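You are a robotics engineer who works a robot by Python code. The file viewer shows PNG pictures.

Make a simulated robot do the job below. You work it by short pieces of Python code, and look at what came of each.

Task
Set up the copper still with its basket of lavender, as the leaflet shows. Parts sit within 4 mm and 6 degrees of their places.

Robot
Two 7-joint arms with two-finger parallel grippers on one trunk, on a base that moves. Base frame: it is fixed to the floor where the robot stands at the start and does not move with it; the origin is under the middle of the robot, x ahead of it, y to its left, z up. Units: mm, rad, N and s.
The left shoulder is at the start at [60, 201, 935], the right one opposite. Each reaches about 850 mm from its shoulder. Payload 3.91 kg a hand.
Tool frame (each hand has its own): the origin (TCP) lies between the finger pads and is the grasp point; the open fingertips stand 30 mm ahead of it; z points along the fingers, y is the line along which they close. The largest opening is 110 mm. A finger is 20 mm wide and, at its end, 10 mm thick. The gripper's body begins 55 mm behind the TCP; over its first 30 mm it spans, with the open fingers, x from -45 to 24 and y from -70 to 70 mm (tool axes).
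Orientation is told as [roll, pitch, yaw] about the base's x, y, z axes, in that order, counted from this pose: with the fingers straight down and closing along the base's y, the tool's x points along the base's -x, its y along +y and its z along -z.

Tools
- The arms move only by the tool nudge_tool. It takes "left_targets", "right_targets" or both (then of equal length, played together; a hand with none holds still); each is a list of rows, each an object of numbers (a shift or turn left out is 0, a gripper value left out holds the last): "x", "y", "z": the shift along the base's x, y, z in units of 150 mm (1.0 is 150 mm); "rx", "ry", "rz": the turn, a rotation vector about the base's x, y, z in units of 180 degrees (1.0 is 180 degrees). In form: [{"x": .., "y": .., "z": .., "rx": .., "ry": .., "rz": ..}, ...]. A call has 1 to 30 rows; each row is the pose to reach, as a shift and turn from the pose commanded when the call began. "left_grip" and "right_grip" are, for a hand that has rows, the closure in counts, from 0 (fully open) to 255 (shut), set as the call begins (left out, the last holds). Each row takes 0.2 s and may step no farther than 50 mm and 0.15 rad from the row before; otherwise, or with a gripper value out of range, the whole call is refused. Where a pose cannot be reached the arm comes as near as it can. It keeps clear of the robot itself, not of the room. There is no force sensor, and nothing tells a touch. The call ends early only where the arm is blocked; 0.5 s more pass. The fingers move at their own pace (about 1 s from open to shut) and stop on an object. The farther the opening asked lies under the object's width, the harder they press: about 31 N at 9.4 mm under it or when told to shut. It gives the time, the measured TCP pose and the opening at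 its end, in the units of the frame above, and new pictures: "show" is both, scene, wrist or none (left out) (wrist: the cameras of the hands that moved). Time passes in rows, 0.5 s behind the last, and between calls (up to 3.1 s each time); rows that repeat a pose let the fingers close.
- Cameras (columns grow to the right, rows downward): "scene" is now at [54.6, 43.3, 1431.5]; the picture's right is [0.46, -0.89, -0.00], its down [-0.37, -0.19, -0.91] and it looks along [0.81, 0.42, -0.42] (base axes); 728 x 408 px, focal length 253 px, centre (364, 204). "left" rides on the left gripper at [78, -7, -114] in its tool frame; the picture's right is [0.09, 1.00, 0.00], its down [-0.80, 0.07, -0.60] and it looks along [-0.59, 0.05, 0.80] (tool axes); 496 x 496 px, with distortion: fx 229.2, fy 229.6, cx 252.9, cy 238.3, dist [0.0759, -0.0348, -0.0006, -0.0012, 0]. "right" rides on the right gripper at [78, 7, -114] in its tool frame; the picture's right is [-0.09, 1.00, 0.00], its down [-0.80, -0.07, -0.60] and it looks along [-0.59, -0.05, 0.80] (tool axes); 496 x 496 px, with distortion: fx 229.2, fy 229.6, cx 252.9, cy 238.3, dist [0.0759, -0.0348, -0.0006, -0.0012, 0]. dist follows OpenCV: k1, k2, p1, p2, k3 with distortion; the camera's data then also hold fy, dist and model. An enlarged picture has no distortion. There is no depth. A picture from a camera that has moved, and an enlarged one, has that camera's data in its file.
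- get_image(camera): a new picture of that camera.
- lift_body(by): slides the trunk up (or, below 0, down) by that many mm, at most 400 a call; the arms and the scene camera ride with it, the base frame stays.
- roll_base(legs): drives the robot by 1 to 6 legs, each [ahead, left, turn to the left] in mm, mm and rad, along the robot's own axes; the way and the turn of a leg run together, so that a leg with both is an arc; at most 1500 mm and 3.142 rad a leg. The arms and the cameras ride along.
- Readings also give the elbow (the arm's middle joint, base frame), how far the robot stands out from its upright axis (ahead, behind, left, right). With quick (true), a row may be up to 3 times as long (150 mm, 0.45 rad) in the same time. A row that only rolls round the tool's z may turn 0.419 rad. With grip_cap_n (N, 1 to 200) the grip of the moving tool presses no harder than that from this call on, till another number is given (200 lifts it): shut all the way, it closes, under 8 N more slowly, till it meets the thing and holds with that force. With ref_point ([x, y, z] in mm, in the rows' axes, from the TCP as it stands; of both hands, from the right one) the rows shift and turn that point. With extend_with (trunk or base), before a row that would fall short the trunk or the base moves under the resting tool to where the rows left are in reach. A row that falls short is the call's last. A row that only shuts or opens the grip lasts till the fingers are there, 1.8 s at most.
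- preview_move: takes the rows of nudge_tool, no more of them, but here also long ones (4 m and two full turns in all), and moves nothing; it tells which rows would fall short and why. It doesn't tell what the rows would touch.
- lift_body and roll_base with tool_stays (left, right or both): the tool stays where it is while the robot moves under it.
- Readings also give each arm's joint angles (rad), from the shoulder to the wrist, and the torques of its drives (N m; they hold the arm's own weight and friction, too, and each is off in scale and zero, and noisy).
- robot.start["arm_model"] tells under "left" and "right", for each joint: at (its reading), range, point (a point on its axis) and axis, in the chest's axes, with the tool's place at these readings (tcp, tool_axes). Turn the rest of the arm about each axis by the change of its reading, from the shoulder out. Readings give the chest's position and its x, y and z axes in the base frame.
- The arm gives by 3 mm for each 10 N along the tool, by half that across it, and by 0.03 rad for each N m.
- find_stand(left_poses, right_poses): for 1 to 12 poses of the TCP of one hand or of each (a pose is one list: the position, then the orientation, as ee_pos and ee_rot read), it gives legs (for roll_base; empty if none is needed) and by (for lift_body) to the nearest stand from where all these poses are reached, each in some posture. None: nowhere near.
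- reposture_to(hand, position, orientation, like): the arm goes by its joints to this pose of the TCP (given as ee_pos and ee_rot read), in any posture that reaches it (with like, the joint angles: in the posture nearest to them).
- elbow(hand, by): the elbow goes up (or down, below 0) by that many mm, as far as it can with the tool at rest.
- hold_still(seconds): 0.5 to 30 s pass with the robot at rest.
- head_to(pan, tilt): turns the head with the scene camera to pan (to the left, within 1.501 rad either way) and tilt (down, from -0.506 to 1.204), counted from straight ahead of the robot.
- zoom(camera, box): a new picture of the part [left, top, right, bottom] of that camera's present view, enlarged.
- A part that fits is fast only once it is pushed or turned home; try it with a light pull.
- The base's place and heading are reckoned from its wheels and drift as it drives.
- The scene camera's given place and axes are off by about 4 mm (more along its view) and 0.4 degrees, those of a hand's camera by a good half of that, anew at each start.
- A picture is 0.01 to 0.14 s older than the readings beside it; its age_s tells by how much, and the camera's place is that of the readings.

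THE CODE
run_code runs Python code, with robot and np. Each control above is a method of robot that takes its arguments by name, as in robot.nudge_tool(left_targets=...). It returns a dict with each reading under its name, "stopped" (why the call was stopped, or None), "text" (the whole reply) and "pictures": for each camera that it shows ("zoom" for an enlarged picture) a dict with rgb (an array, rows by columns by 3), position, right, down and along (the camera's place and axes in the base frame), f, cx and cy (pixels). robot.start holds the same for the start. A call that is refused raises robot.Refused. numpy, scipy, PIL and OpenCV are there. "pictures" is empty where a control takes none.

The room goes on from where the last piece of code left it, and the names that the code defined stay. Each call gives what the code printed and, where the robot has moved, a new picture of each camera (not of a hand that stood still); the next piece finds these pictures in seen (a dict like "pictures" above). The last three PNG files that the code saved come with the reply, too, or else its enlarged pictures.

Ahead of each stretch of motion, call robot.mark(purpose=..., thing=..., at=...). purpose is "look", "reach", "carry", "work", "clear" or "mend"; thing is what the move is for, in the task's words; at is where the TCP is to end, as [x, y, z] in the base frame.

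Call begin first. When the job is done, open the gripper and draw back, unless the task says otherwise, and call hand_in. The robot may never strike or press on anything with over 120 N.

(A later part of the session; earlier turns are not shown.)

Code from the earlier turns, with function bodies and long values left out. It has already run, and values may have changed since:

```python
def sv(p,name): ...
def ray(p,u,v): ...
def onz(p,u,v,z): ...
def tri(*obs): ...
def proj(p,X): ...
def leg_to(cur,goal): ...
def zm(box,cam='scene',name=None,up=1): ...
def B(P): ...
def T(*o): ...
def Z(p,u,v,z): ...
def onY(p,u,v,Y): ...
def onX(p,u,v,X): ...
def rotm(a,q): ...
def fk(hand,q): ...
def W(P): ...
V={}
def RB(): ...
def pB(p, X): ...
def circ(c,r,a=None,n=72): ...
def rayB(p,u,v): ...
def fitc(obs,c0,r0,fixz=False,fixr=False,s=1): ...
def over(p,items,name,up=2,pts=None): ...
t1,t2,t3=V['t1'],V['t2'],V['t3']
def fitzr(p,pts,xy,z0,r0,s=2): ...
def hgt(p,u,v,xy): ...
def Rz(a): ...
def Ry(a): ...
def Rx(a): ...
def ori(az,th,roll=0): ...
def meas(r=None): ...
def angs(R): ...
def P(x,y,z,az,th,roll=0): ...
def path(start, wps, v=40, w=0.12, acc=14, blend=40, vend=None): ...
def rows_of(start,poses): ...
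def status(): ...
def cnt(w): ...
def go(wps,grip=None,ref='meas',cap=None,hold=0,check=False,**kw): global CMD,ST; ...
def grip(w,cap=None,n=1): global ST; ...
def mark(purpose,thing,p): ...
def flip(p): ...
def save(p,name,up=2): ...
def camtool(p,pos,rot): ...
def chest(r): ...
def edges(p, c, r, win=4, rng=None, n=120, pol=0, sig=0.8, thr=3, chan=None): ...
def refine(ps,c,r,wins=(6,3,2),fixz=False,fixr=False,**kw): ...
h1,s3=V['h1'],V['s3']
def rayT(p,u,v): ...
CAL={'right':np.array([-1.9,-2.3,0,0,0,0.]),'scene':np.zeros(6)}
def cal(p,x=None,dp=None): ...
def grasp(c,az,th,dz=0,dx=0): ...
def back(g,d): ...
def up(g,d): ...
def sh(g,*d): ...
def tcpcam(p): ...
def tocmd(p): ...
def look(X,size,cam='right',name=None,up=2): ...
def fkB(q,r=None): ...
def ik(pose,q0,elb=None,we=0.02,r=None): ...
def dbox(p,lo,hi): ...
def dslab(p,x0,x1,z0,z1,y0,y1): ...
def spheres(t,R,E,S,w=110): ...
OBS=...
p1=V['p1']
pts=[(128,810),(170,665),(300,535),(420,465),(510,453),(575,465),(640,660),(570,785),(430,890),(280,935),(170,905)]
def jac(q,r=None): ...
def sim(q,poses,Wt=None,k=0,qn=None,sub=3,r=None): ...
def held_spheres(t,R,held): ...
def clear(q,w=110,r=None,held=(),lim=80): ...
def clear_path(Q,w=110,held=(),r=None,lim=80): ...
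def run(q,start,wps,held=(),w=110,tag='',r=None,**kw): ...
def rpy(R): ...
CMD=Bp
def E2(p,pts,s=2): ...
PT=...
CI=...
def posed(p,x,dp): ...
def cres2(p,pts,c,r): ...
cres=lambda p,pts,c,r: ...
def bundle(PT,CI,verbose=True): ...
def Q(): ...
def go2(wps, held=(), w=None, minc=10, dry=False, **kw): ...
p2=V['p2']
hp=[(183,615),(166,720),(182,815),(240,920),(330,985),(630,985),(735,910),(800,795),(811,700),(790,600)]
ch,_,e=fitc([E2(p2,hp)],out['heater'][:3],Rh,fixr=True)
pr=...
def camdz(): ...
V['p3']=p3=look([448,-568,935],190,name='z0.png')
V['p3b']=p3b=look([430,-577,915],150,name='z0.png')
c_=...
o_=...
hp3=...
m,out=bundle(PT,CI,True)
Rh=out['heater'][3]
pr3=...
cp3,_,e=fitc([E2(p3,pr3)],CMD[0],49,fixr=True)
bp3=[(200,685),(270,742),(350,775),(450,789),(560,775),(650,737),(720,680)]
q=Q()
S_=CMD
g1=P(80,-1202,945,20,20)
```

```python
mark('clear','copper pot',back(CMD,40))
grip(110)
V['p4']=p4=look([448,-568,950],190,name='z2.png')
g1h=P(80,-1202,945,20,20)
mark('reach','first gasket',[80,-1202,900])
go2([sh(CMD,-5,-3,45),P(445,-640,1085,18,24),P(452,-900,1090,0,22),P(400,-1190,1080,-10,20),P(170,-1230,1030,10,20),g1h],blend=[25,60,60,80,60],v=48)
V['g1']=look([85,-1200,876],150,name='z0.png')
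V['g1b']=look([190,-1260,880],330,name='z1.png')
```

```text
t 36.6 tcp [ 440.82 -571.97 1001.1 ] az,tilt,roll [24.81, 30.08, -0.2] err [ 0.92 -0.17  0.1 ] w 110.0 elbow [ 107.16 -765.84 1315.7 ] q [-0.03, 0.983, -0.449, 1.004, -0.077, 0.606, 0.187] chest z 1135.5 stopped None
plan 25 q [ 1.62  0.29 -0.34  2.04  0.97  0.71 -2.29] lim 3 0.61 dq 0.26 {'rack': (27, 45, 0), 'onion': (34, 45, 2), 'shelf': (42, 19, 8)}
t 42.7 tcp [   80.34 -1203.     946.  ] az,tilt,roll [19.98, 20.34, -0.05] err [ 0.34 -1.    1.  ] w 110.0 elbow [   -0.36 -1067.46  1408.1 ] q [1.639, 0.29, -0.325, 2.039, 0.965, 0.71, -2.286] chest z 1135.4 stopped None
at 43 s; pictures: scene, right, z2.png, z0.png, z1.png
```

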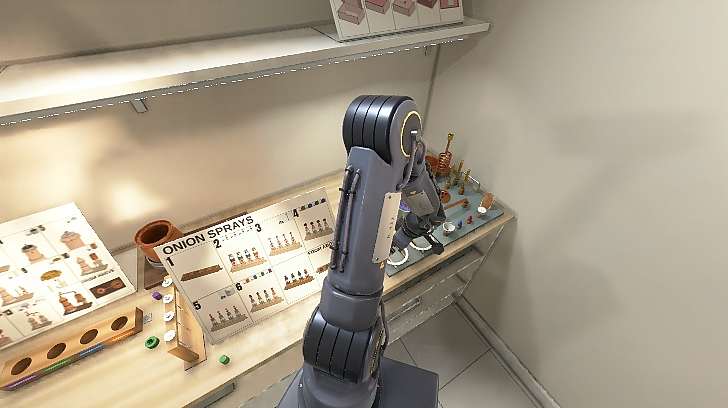

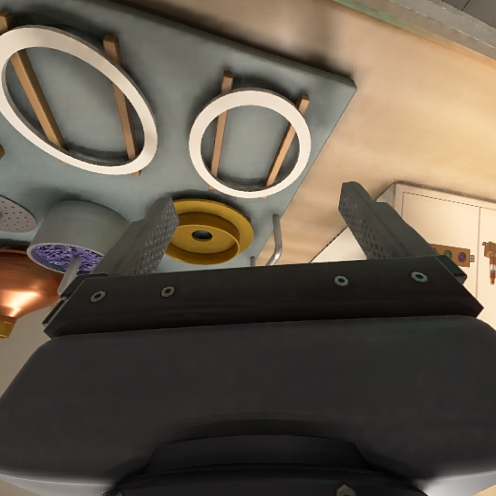

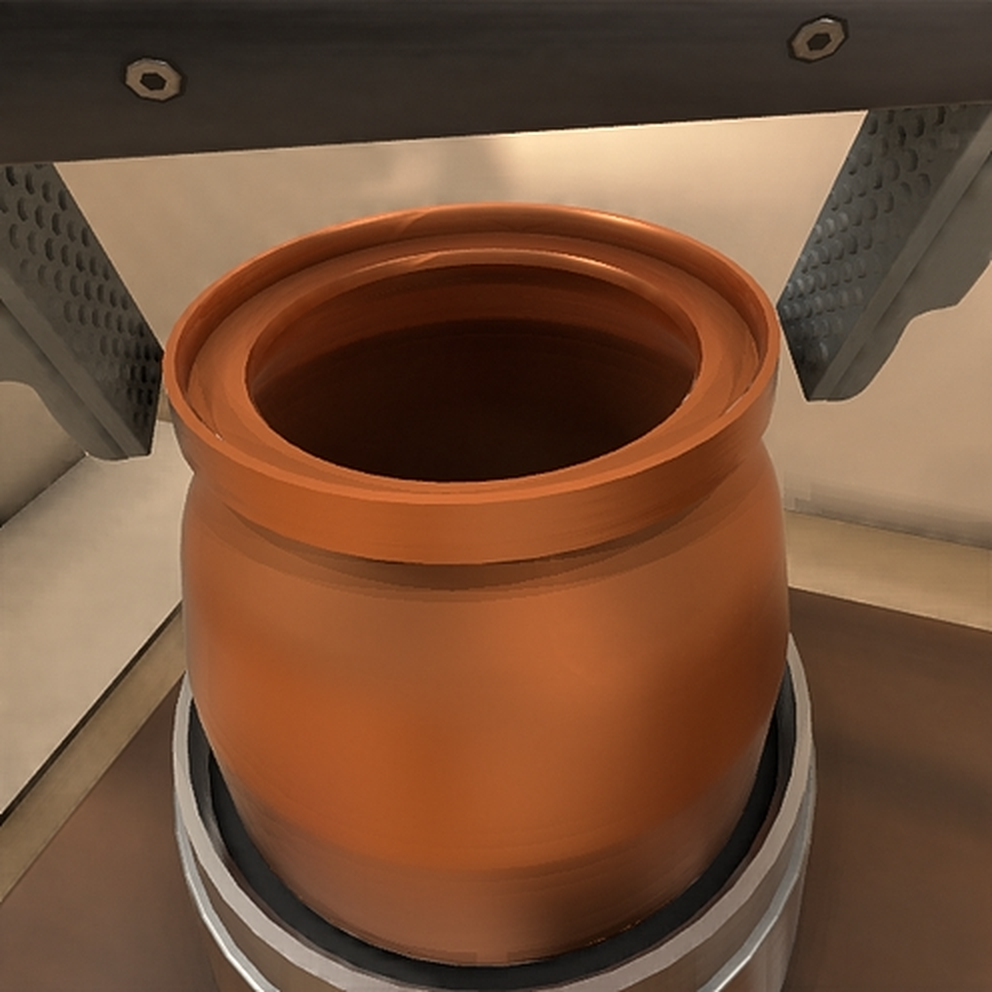

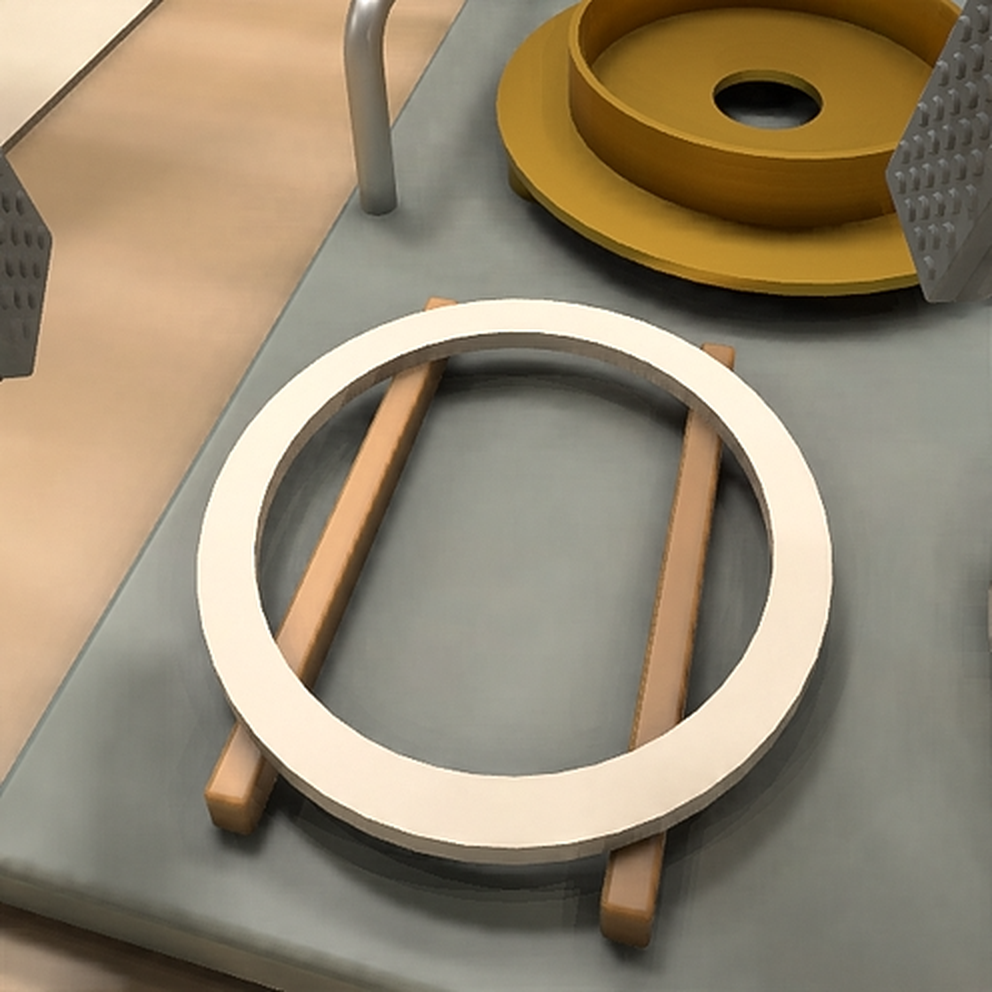

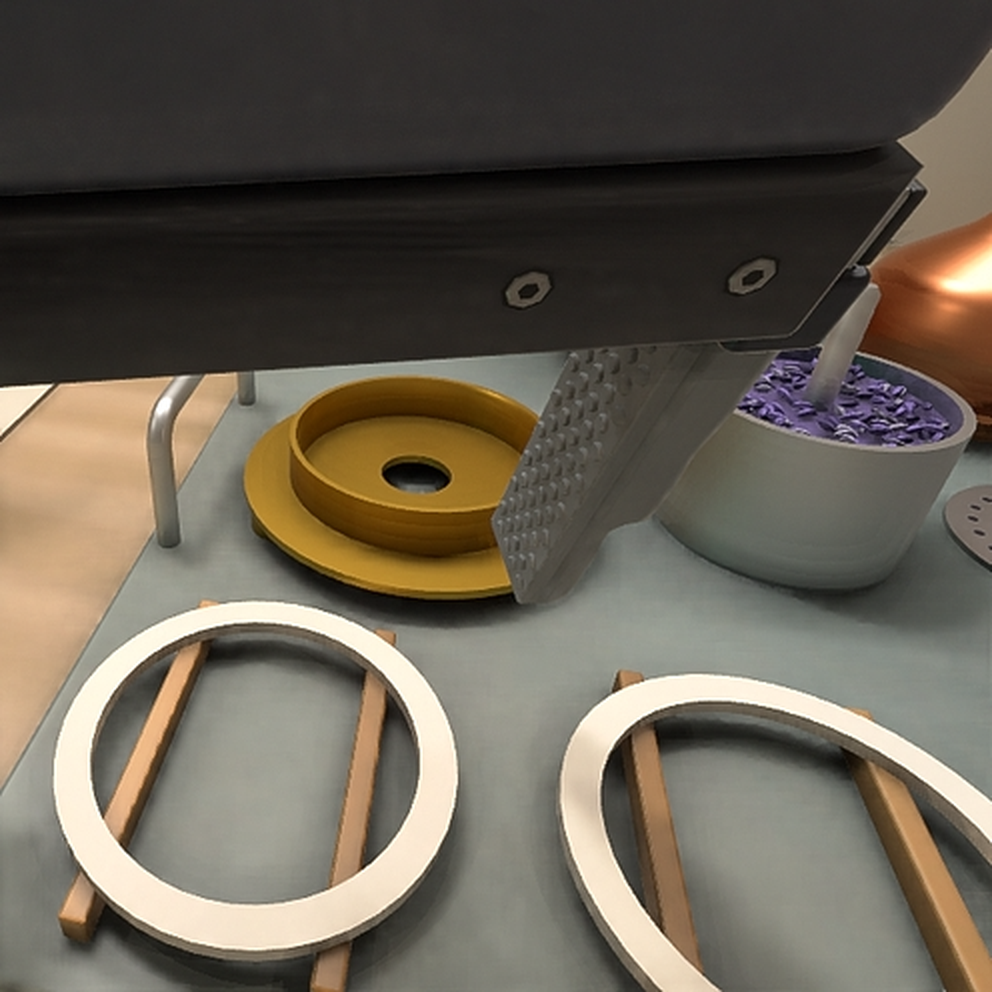

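```python
g1,g1b=V['g1'],V['g1b']
CI['basket'][1].append(E2(g1b,[(740,412),(790,432),(860,446),(930,449),(968,436),(976,415),(950,383),(900,362),(865,354)]))
m,out=bundle(PT,CI,False);CAL['right']=m.copy();tocmd(g1);tocmd(g1b)
gp=[(196,570),(230,455),(340,345),(500,299),(660,325),(790,440),(833,570),(790,710),(670,815),(510,848),(350,808),(235,700)]
cg,rg,e=fitc([E2(g1,gp)],[85,-1200,876],46,fixz=True)
cg,rg,e,og=refine(g1,cg,rg,wins=(2,1.5),fixz=True,pol=-1);print(cg,rg,e)
for z in(872,876,880):
    print(z,fitc(og,[85,-1200,z],46,fixz=True),fitc([E2(t2,[(442,570),(600,439),(772,590),(612,721),(490,680),(725,485)])],[85,-1200,z],46,fixz=True))
print('inner',fitzr(g1,[(254,560),(300,435),(500,333),(700,400),(774,550),(700,710),(515,777),(330,715)],cg,876,37))
print('bottom edge',[hgt(g1,510/2,863/2,Z(g1,510/2,848/2,876))],'bar',Z(g1,627/2,908/2,872),hgt(g1,627/2,948/2,Z(g1,627/2,908/2,872)))
# scene-camera radii at the heights found
print('pot r by scene',fitc([E2(s3,[(374,315),(420,230),(470,199),(680,218),(738,305),(690,392),(555,441),(420,397)])],[335,-1210,951.5],49,fixz=True))
tocmd(p4);pr4=[(163,385),(205,285),(330,222),(470,203),(620,218),(735,272),(781,345),(730,425),(600,485),(455,502),(310,483),(210,440)]
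cp4,_,e=fitc([E2(p4,pr4)],[448,-568,990],49,fixr=True);print('pot placed',cp4,e)
print('lip inner',fitzr(p4,[(176,385),(215,292),(470,209),(725,275),(768,345),(455,490)],cp4,990,47),'seat outer',fitzr(p4,[(186,385),(230,310),(330,253),(470,234),(620,248),(720,297),(755,350)],cp4,985,47),'bore',fitzr(p4,[(246,375),(300,290),(470,251),(650,285),(703,355),(620,450),(460,482),(320,455)],cp4,985,37))
```

```text
mount [-2.72 -2.2   3.1   0.89 -4.55  0.15 56.3 ] +- [0.6  0.41 1.03 1.8  1.83 2.04] rms 1.06
sL [ 426.06 -703.38  884.45] [1.89 0.82 3.12]
sR [ 427.79 -790.35  882.04] [2.18 0.85 3.53]
sB [ 495.15 -745.57  892.54] [2.68 0.79 3.53]
bBR [ 535.47 -815.29  870.8 ] [5.03 2.04 6.05]
tray [  398.5  -1145.62   863.49] [3.77 0.94 3.94]
pot [  335.82 -1209.4    951.31    48.74] [1.44 0.87 1.2  0.32]
heater [ 450.85 -566.1   914.61   61.13] [1.45 0.86 1.69 0.35]
ring [ 450.77 -746.19  880.13   23.3 ] [1.81 0.75 2.65 0.17]
col [  339.22 -1329.07   971.89    48.68] [1.39 1.29 1.11 0.32]
basket [  220.46 -1344.97   913.81    35.7 ] [1.08 1.09 1.21 0.21]
[   84.03 -1202.82   876.  ] 44.65299288919733 0.059711871750626505
872 (array([   86.97, -1201.95,   872.  ]), np.float64(45.868935181838346), 0.06133788935890197) (array([   90.78, -1208.13,   872.  ]), np.float64(46.57464099574417), 0.7159723704373433)
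876 (array([   84.03, -1202.82,   876.  ]), np.float64(44.652992889452406), 0.05971187299713448) (array([   88.8 , -1206.32,   876.  ]), np.float64(46.31898537037687), 0.7118362567882095)
880 (array([   81.08, -1203.69,   880.  ]), np.float64(43.437050819612494), 0.058085860196538046) (array([   86.83, -1204.51,   880.  ]), np.float64(46.063330546824204), 0.7077001478254511)
inner (array([875.31,  36.81]), np.float64(0.3453979085568513))
bottom edge [array([   40.59, -1213.95,   872.55])] bar [   39.59 -1227.67   872.  ] [   39.62 -1227.94   862.22]
pot r by scene (array([  339.48, -1212.75,   951.5 ]), np.float64(49.23979331241876), 0.5079220763374455)
pot placed [ 449.49 -566.28  991.04] 0.5254494378330395
lip inner (array([990.33,  46.89]), np.float64(0.9062122217624271)) seat outer (array([985.33,  46.21]), np.float64(0.9221069594288488)) bore (array([985.13,  37.65]), np.float64(0.9707059264801664))
at 43 s; pictures: none, as the robot has not moved
```

```python
G=grasp([85.9,-1202.3,869.5],20,20,30,5);print(G[0])
go2([G],grip=102,v=20)
V['g2']=g2=look([86,-1202,873],140,name='z0.png');camdz()
cg2,rg2,e,og2=refine(g2,np.array([85.9,-1202.3,873.5]),45.4,wins=(6,3,1.5),pol=-1,fixz=True);print(cg2,rg2,e)
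print(fitc(og+og2,cg2,rg2))
for z in(872,874,876):print(fitc(og,[85,-1200,z],46,fixz=True),fitc(og2,[85,-1200,z],46,fixz=True))
```

```text
[   80.67 -1204.2    899.4 ]
plan 4 q [ 1.68  0.43 -0.26  2.03  1.12  0.63 -2.45] lim 6 0.55 dq 0.06 {}
t 43.9 tcp [   79.5  -1203.87   899.1 ] az,tilt,roll [19.98, 20.34, -0.05] err [-1.17  0.33 -0.3 ] w 101.9 elbow [   19.76 -1097.32  1380.1 ] q [1.686, 0.428, -0.265, 2.026, 1.127, 0.646, -2.461] chest z 1135.4 stopped None
cam-cmd [-0.56  0.34  0.31] meas-cmd [-1.17  0.33 -0.3 ] fk-cmd [-0.73 -1.67  0.57] tq [1.52, -13.0, -0.55, -1.45, 0.27, 0.26, 0.04]
[   88.19 -1203.4    873.5 ] 45.75897667403141 0.06856391285009132
(array([   82.43, -1203.98,   878.49]), np.float64(43.8264959101801), 0.593122930337178)
(array([   86.97, -1201.95,   872.  ]), np.float64(45.868935181838346), 0.06133788935890197) (array([   89.8 , -1202.91,   872.  ]), np.float64(46.41888425112288), 0.0695527404675391)
(array([   85.5 , -1202.39,   874.  ]), np.float64(45.260964007612095), 0.06052488073876973) (array([   87.65, -1203.56,   874.  ]), np.float64(45.53900752221444), 0.06823430447073173)
(array([   84.03, -1202.82,   876.  ]), np.float64(44.652992889452406), 0.05971187299713448) (array([   85.51, -1204.21,   876.  ]), np.float64(44.65913111632275), 0.06691587465300182)
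at 44 s; pictures: scene, right, z0.png
```

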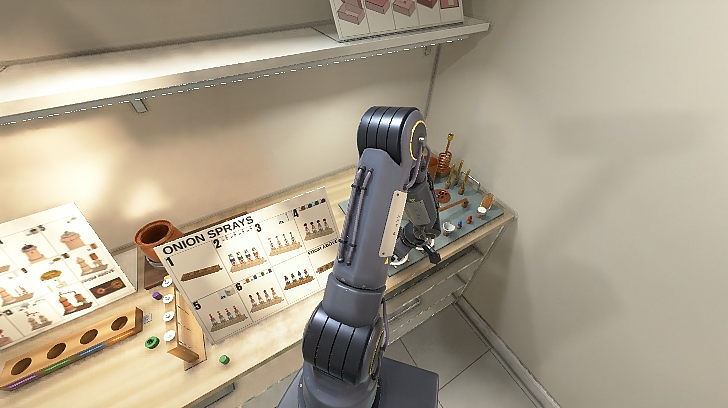

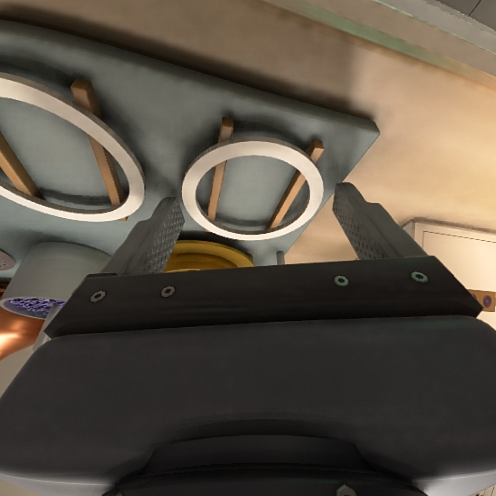

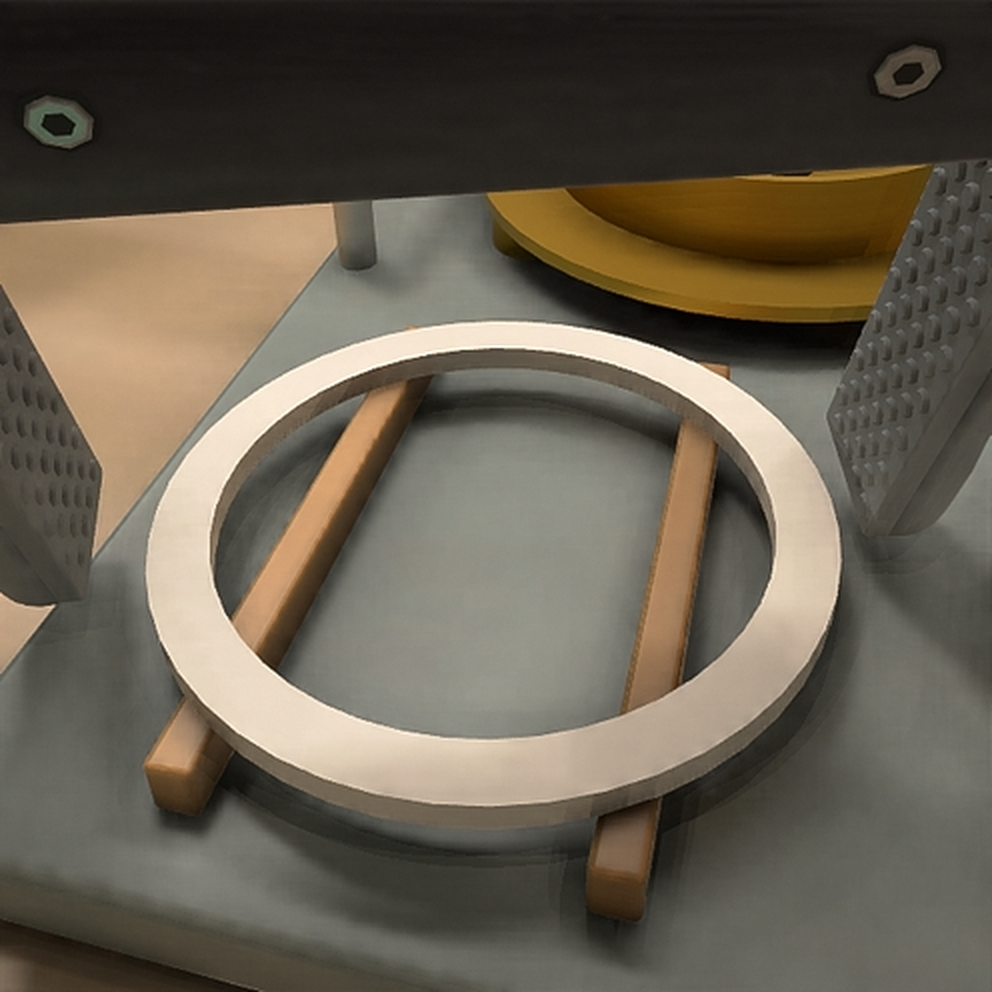

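```python
grip(0,cap=12)
V['g3']=g3=look([86,-1202,873],140,name='z0.png');camdz()
for r_ in(44.7,45.2,45.7,46.2):
    cg3,rg3,e,og3=refine(g3,np.array([87,-1202,874.5]),r_,wins=(8,3,1.5),pol=-1,fixr=True,rng=[(-60,60),(120,240)]);print(r_,cg3,e,'tool',CMD[1].T@(cg3-CMD[0]))
```

```text
t 45.3 tcp [   79.7 -1204.1   899. ] az,tilt,roll [20.09, 20.23, 0.11] err [-0.97  0.11 -0.4 ] w 87.7 elbow [   19.76 -1097.32  1380.1 ] q [1.682, 0.428, -0.267, 2.025, 1.122, 0.646, -2.452] chest z 1135.4 stopped None
cam-cmd [ 1.   -0.43  1.26] meas-cmd [-0.97  0.11 -0.4 ] fk-cmd [-0.51 -1.27  0.63] tq [0.91, -12.84, -0.37, -1.59, 0.13, 0.42, 0.13]
44.7 [   84.63 -1200.95   876.13] 0.05970405510769665 tool [ 3.42  1.7  23.52]
45.2 [   85.83 -1200.55   874.99] 0.06036773245105052 tool [ 2.62  1.67 25.02]
45.7 [   87.04 -1200.14   873.86] 0.06104297616619786 tool [ 1.81  1.64 26.53]
46.2 [   88.25 -1199.74   872.72] 0.06173066818953481 tool [ 1.    1.6  28.03]
at 45 s; pictures: scene, right, z0.png
```

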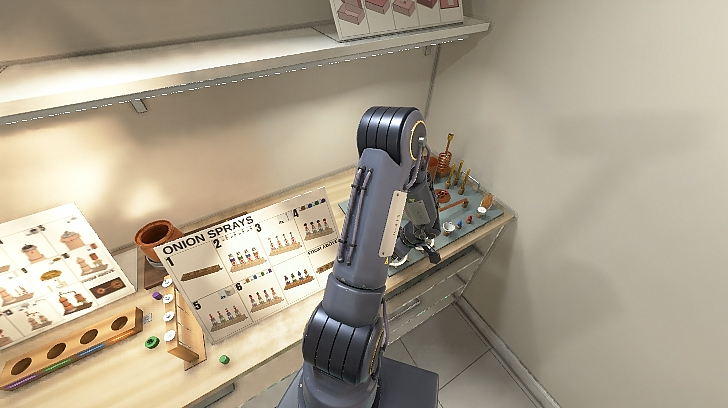

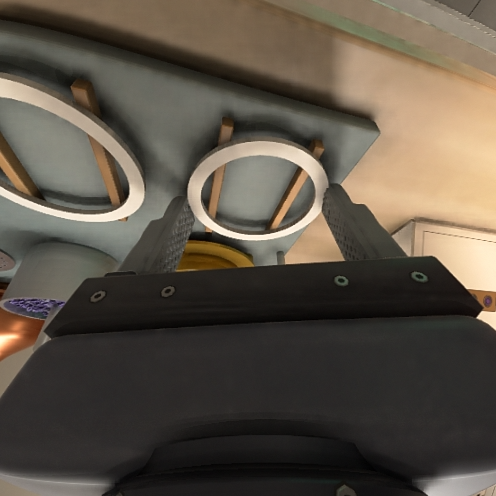

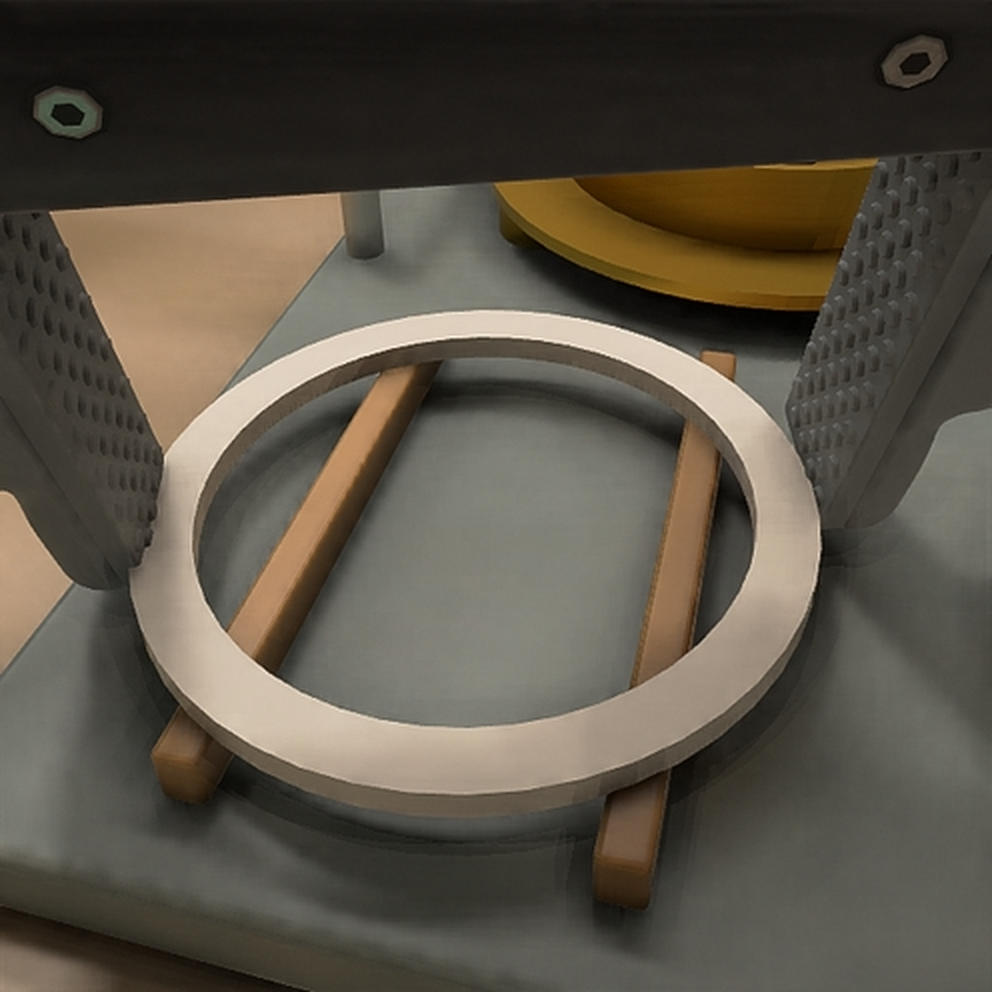

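```python
mark('carry','first gasket onto the pot',[444.6,-570.9,1024])
go2([up(CMD,70),P(170,-1230,1040,10,20),P(400,-1190,1085,-10,20),P(450,-900,1090,0,20),P(440,-660,1075,20,20),P(444.6,-570.9,1060,25,20),P(444.6,-570.9,1038,25,20)],blend=[40,60,80,60,50,15],v=46)
V['g4']=g4=look([449,-567,1000],150,name='z0.png');camdz()
```

```text
plan 26 q [ 0.05  1.05 -0.33  0.66 -0.12  1.04  0.16] lim 6 0.58 dq 0.26 {'onion': (39, 45, 12), 'shelf': (39, 19, 16)}
t 51.1 tcp [ 445.6  -569.22 1038.5 ] az,tilt,roll [25.21, 19.82, 0.16] err [1.   1.68 0.5 ] w 87.7 elbow [ 120.83 -765.91 1290.6 ] q [0.04, 1.04, -0.358, 0.675, -0.082, 1.031, 0.145] chest z 1136.0 stopped None
cam-cmd [0.22 2.22 0.69] meas-cmd [1.   1.68 0.5 ] fk-cmd [0.2  2.21 2.2 ] tq [-8.73, -18.25, 0.47, -4.51, 0.04, -0.53, 0.05]
at 51 s; pictures: scene, right, z0.png
```

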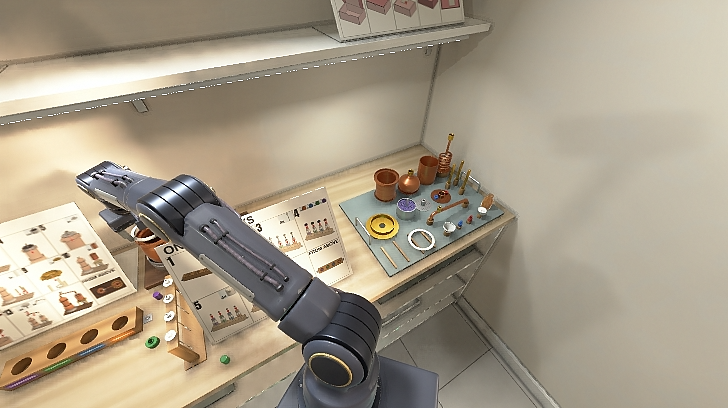

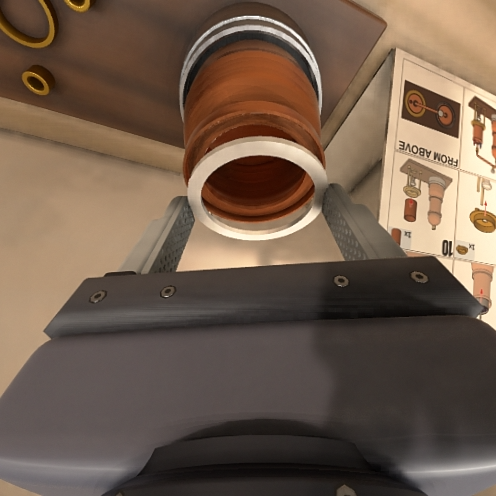

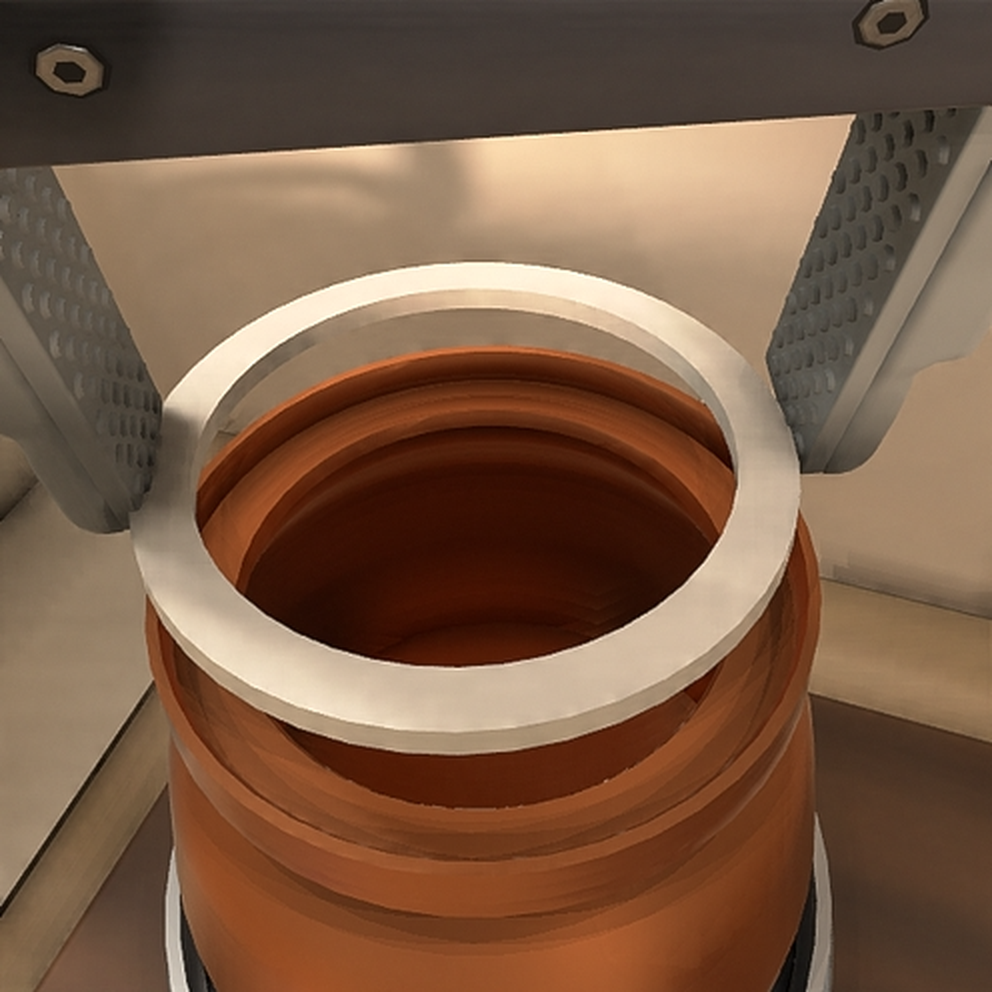

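```python
def fit3(p,pts,c0,r,s=2,wins=(2,1.5),**kw):
    c,_,e=fitc([E2(p,pts,s)],np.array(c0,float),r,fixr=True)
    if wins: c,_,e,o=refine(p,c,r,wins=wins,fixr=True,**kw)
    return c,round(e,2)
cg4,_,e,o=refine(g4,CMD[0]+CMD[1]@[2.1,1.65,25.9],45.5,wins=(5,2,1.5),pol=-1,fixr=True,rng=[(-60,60),(130,230)]);print(cg4,e,CMD[1].T@(cg4-CMD[0]))
pr=[(146,620),(165,715),(230,793),(340,853),(480,871),(620,850),(740,775),(805,680),(821,590),(804,520),(250,432),(350,372),(490,347),(620,365),(700,400)]
cp5,e=fit3(g4,pr,[449,-567,991],48.9,wins=None);print(cp5,e)
cp5,_,e,o=refine(g4,cp5,48.9,wins=(2,1.5),fixr=True,rng=[(-85,70),(140,220)],pol=0);print(cp5,e)
print('bore',fitzr(g4,[(300,762),(390,800),(480,810),(580,795),(660,750),(300,475),(400,420),(490,409),(600,425)],cp5,985,37))
over(g4,[circ(cg4,45.5),circ(cp5,48.9)],'z0.png',pts=o[0][1])
```

```text
[ 450.39 -566.43 1012.3 ] 0.08131606307833972 [ 2.08  1.6  26.59]
[ 450.23 -568.54  991.69] 0.29
[ 450.61 -568.03  990.22] 0.18902268868178027
bore (array([985.31,  38.37]), np.float64(0.5381538702580246))
at 51 s; pictures: z0.png
```

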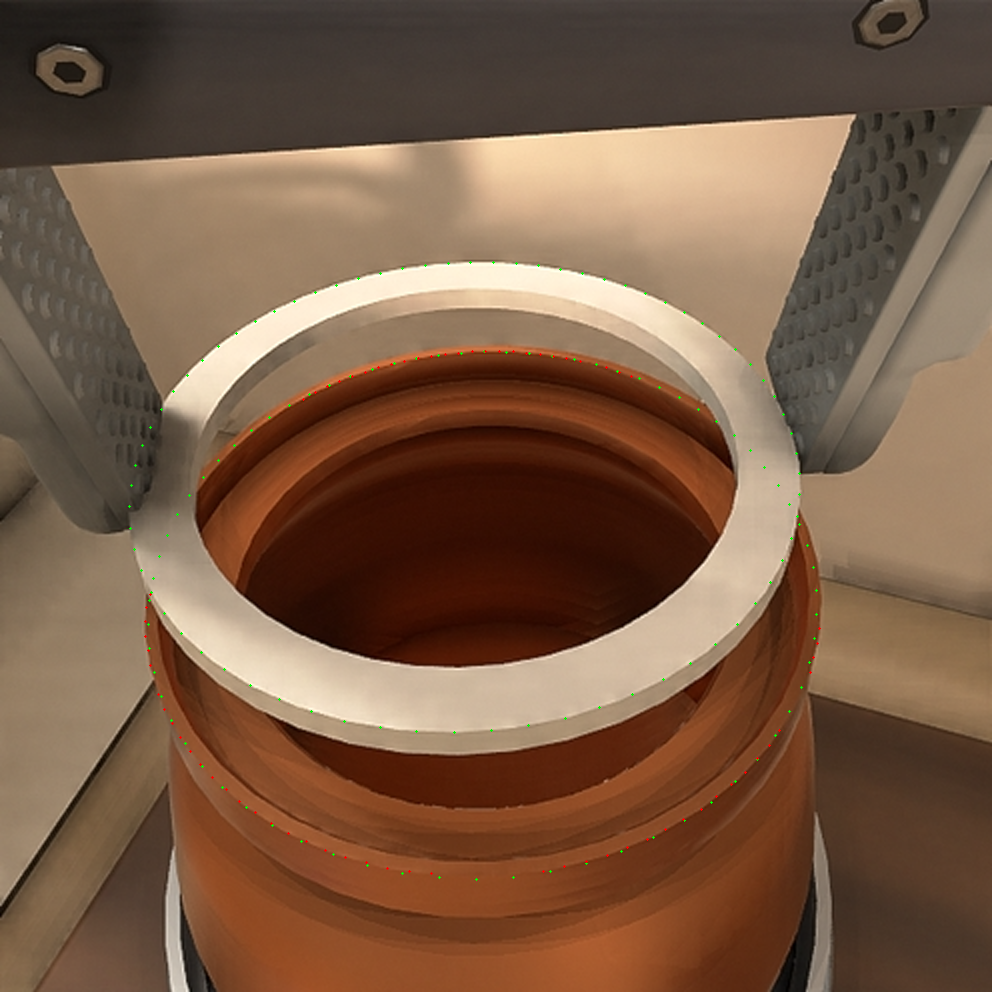

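```python
go2([sh(CMD,-0.66,-1.0,-14.3)],v=10,acc=8)
V['g5']=g5=look([449,-567,995],130,name='z0.png');camdz()
```

```text
plan 3 q [ 0.04  1.05 -0.36  0.72 -0.08  0.98  0.15] lim 3 0.66 dq 0.02 {}
t 52.7 tcp [ 442.26 -571.64 1022.6 ] az,tilt,roll [25.21, 19.82, 0.16] err [-1.68  0.26 -1.1 ] w 87.7 elbow [ 119.95 -766.42 1290.  ] q [0.042, 1.042, -0.358, 0.717, -0.084, 0.986, 0.148] chest z 1136.1 stopped None
cam-cmd [-1.02  0.43  0.84] meas-cmd [-1.68  0.26 -1.1 ] fk-cmd [-1.04  1.6   2.33] tq [-9.09, -18.78, 0.27, -4.72, -0.01, -0.6, 0.07]
at 53 s; pictures: scene, right, z0.png
```

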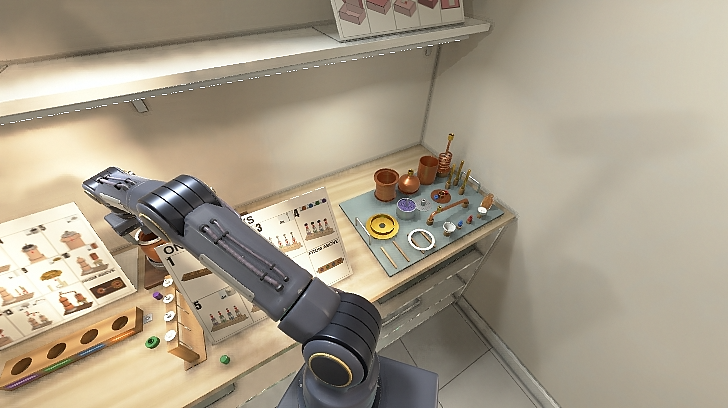

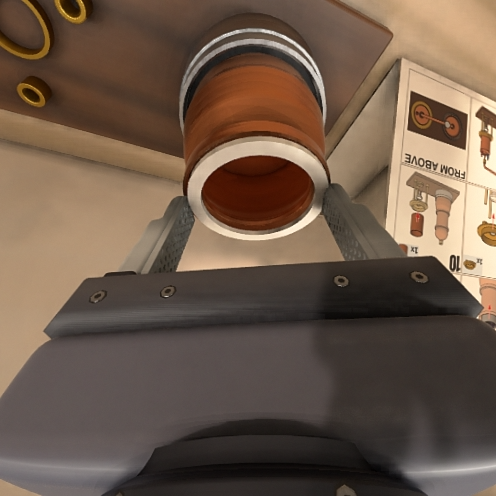

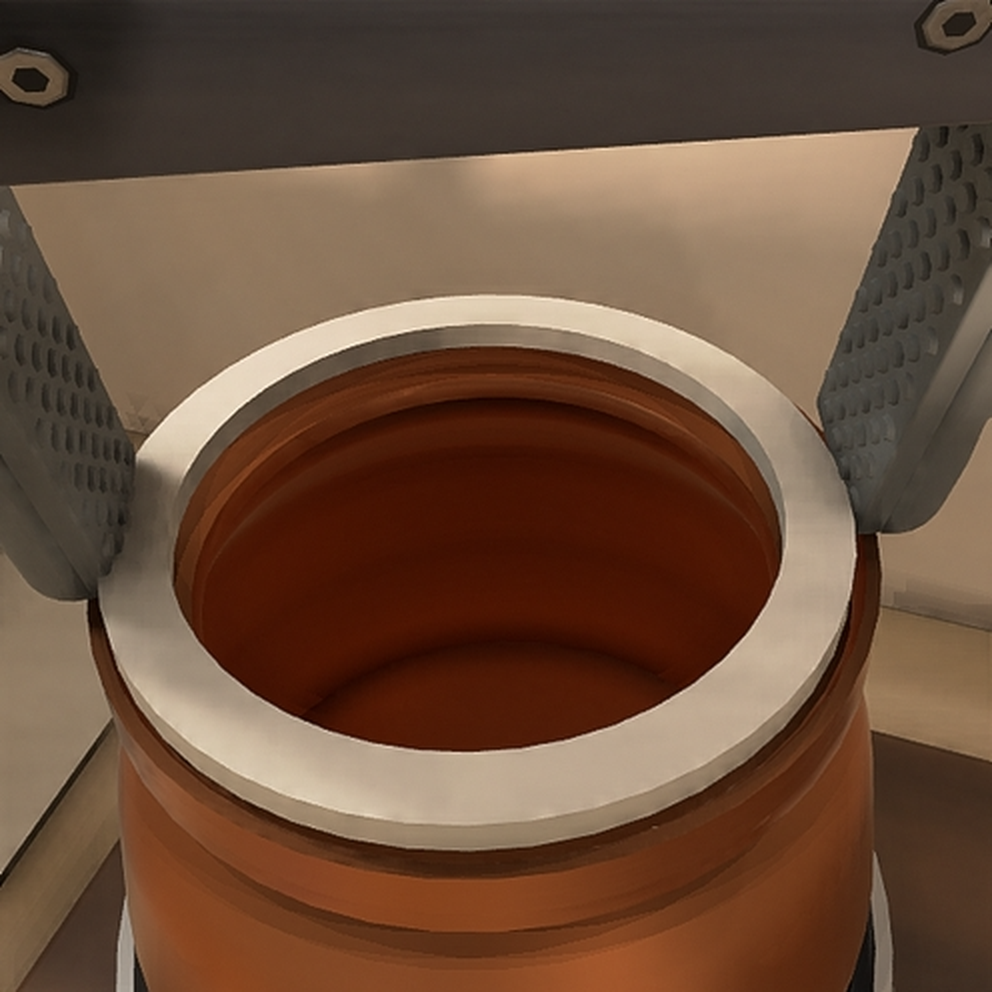

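```python
cg5,_,e,o=refine(g5,CMD[0]+CMD[1]@[2.1,1.65,26.5],45.5,wins=(5,2,1.5),pol=-1,fixr=True,rng=[(-60,60),(130,230)]);print(cg5,e,CMD[1].T@(cg5-CMD[0]))
pr=[(88,612),(96,670),(135,742),(200,805),(300,853),(460,879),(620,855),(740,797),(830,715),(872,630),(881,570)]
print(fit3(g5,pr,[449,-567,991],48.9,wins=None))
print('band bottom',fit3(g5,[(200,857),(300,906),(460,932),(620,908),(740,848)],[449,-567,982],48.9,wins=None))
print('far bore',fitc([E2(g5,[(220,545),(290,450),(400,392),(500,378),(620,398),(720,460)])],np.array([449,-567,986.]),37.5,fixz=True,fixr=True))
```

```text
[ 449.77 -567.38  998.  ] 0.08573267122660065 [ 2.03  1.63 26.61]
(array([ 451.37, -567.29,  992.36]), 0.15)
band bottom (array([ 448.49, -567.67,  988.12]), 0.04)
far bore (array([ 452.1 , -568.83,  986.  ]), 37.5, 0.4938588112404793)
at 53 s; pictures: none, as the robot has not moved
```

```python
mark('clear','first gasket',CMD)
grip(100)
V['g6']=g6=look([449,-567,990],130,name='z0.png')
```

```text
t 53.5 tcp [ 442.69 -571.66 1022.9 ] az,tilt,roll [25.17, 19.82, 0.05] err [-1.25  0.24 -0.8 ] w 100.7 elbow [ 123.09 -767.11 1291.  ] q [0.044, 1.045, -0.358, 0.714, -0.084, 0.991, 0.148] chest z 1136.1 stopped None
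at 54 s; pictures: scene, right, z0.png
```

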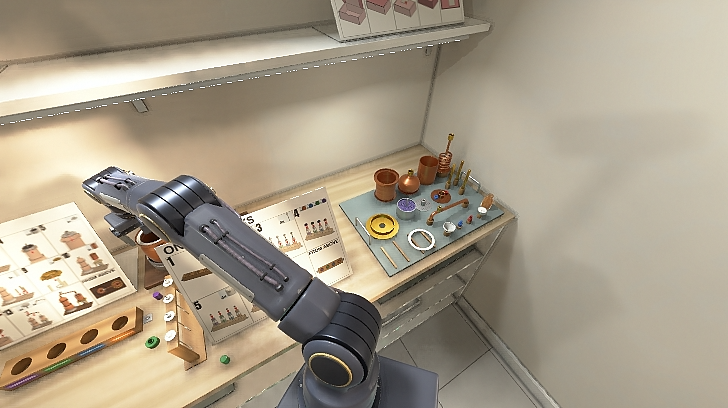

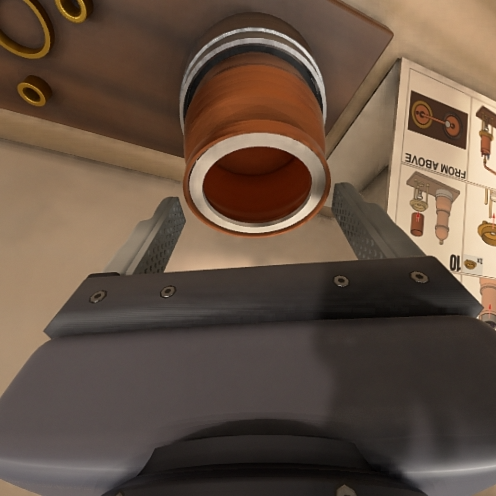

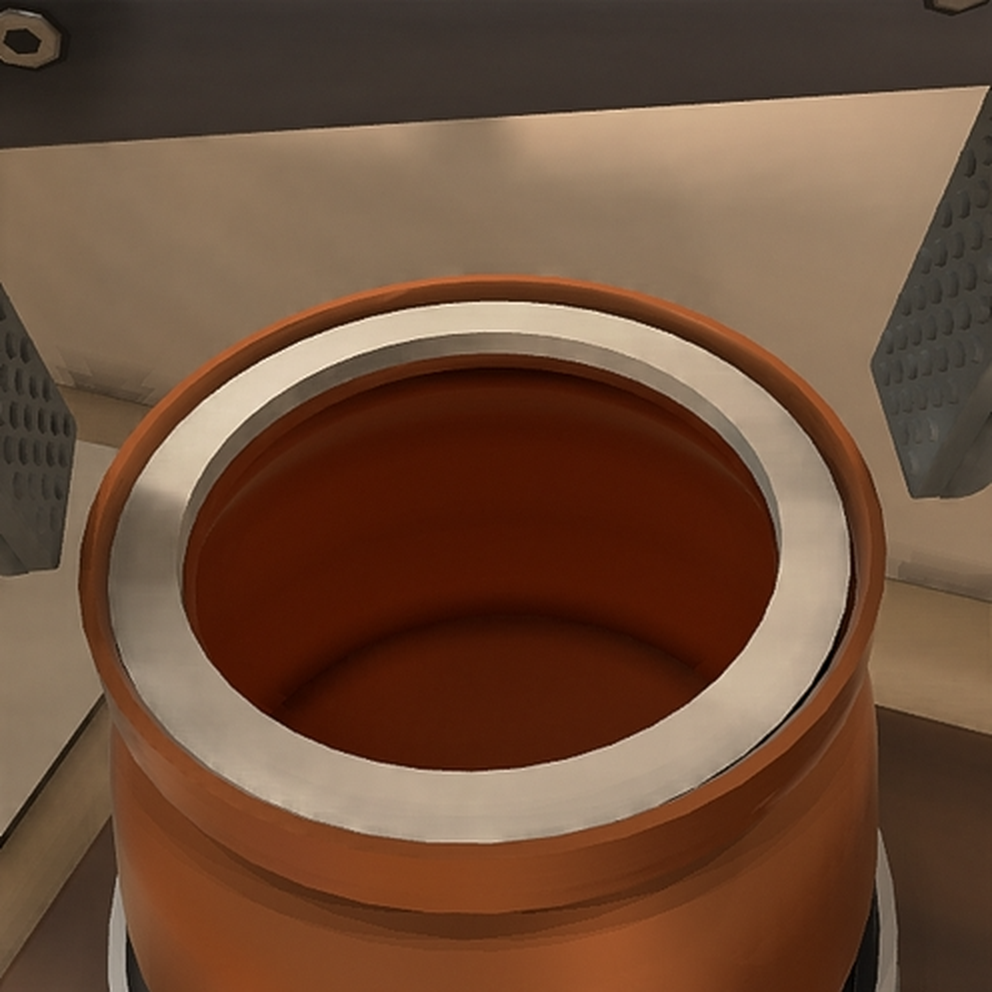

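```python
cp6,e=fit3(g6,[(78,570),(120,440),(250,332),(500,274),(720,318),(850,425),(886,535),(850,690),(130,735)],[450,-568,991],48.9,rng=[(85,275)],wins=None);print('pot',cp6,e)
cg6,_,e,o=refine(g6,np.array([450.3,-567.5,990]),45.5,wins=(6,3,1.5),pol=-1,fixr=True,rng=[(70,290)]);print('gasket',cg6,e)
ci6,ri,e,o=refine(g6,cg6,37.5,wins=(4,2,1.5),pol=1,fixz=True,rng=[(-80,80)]);print('gasket inner',ci6,ri,e)
G=grasp([339,-1329,968],-33,30,16)
mark('reach','copper column',G)
go2([sh(CMD,-3,-3,35),P(445,-660,1080,18,22),P(452,-900,1090,0,24),P(400,-1170,1085,-22,28),back(G,85),back(G,48)],grip=110,blend=[20,50,60,70,30],v=48)
V['c1']=c1=look([339,-1329,945],180,name='z0.png');camdz()
V['c1b']=look([300,-1440,910],280,name='z1.png')
```

```text
pot [ 449.5  -568.16  993.51] 0.27
gasket [ 450.59 -567.08  989.56] 0.023727117964701075
gasket inner [ 450.35 -567.18  989.56] 37.34254810440173 0.04547069919004835
plan 21 q [ 1.26  0.45 -0.39  1.4   0.54  0.5  -0.57] lim 3 0.68 dq 0.14 {'onion': (18, 45, 13)}
t 58.9 tcp [  311.74 -1310.65  1023.3 ] az,tilt,roll [-33.23, 30.02, 0.2] err [-0.43  0.92 -0.13] w 109.5 elbow [   59.59 -1059.32  1373.8 ] q [1.255, 0.438, -0.382, 1.412, 0.52, 0.492, -0.552] chest z 1135.6 stopped None
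cam-cmd [-0.12  1.52  0.82] meas-cmd [-0.43  0.92 -0.13] fk-cmd [-1.16  0.02 -0.16] tq [-0.65, -15.15, -0.43, -3.74, 0.29, -0.77, 0.03]
at 59 s; pictures: scene, right, z0.png, z1.png
```

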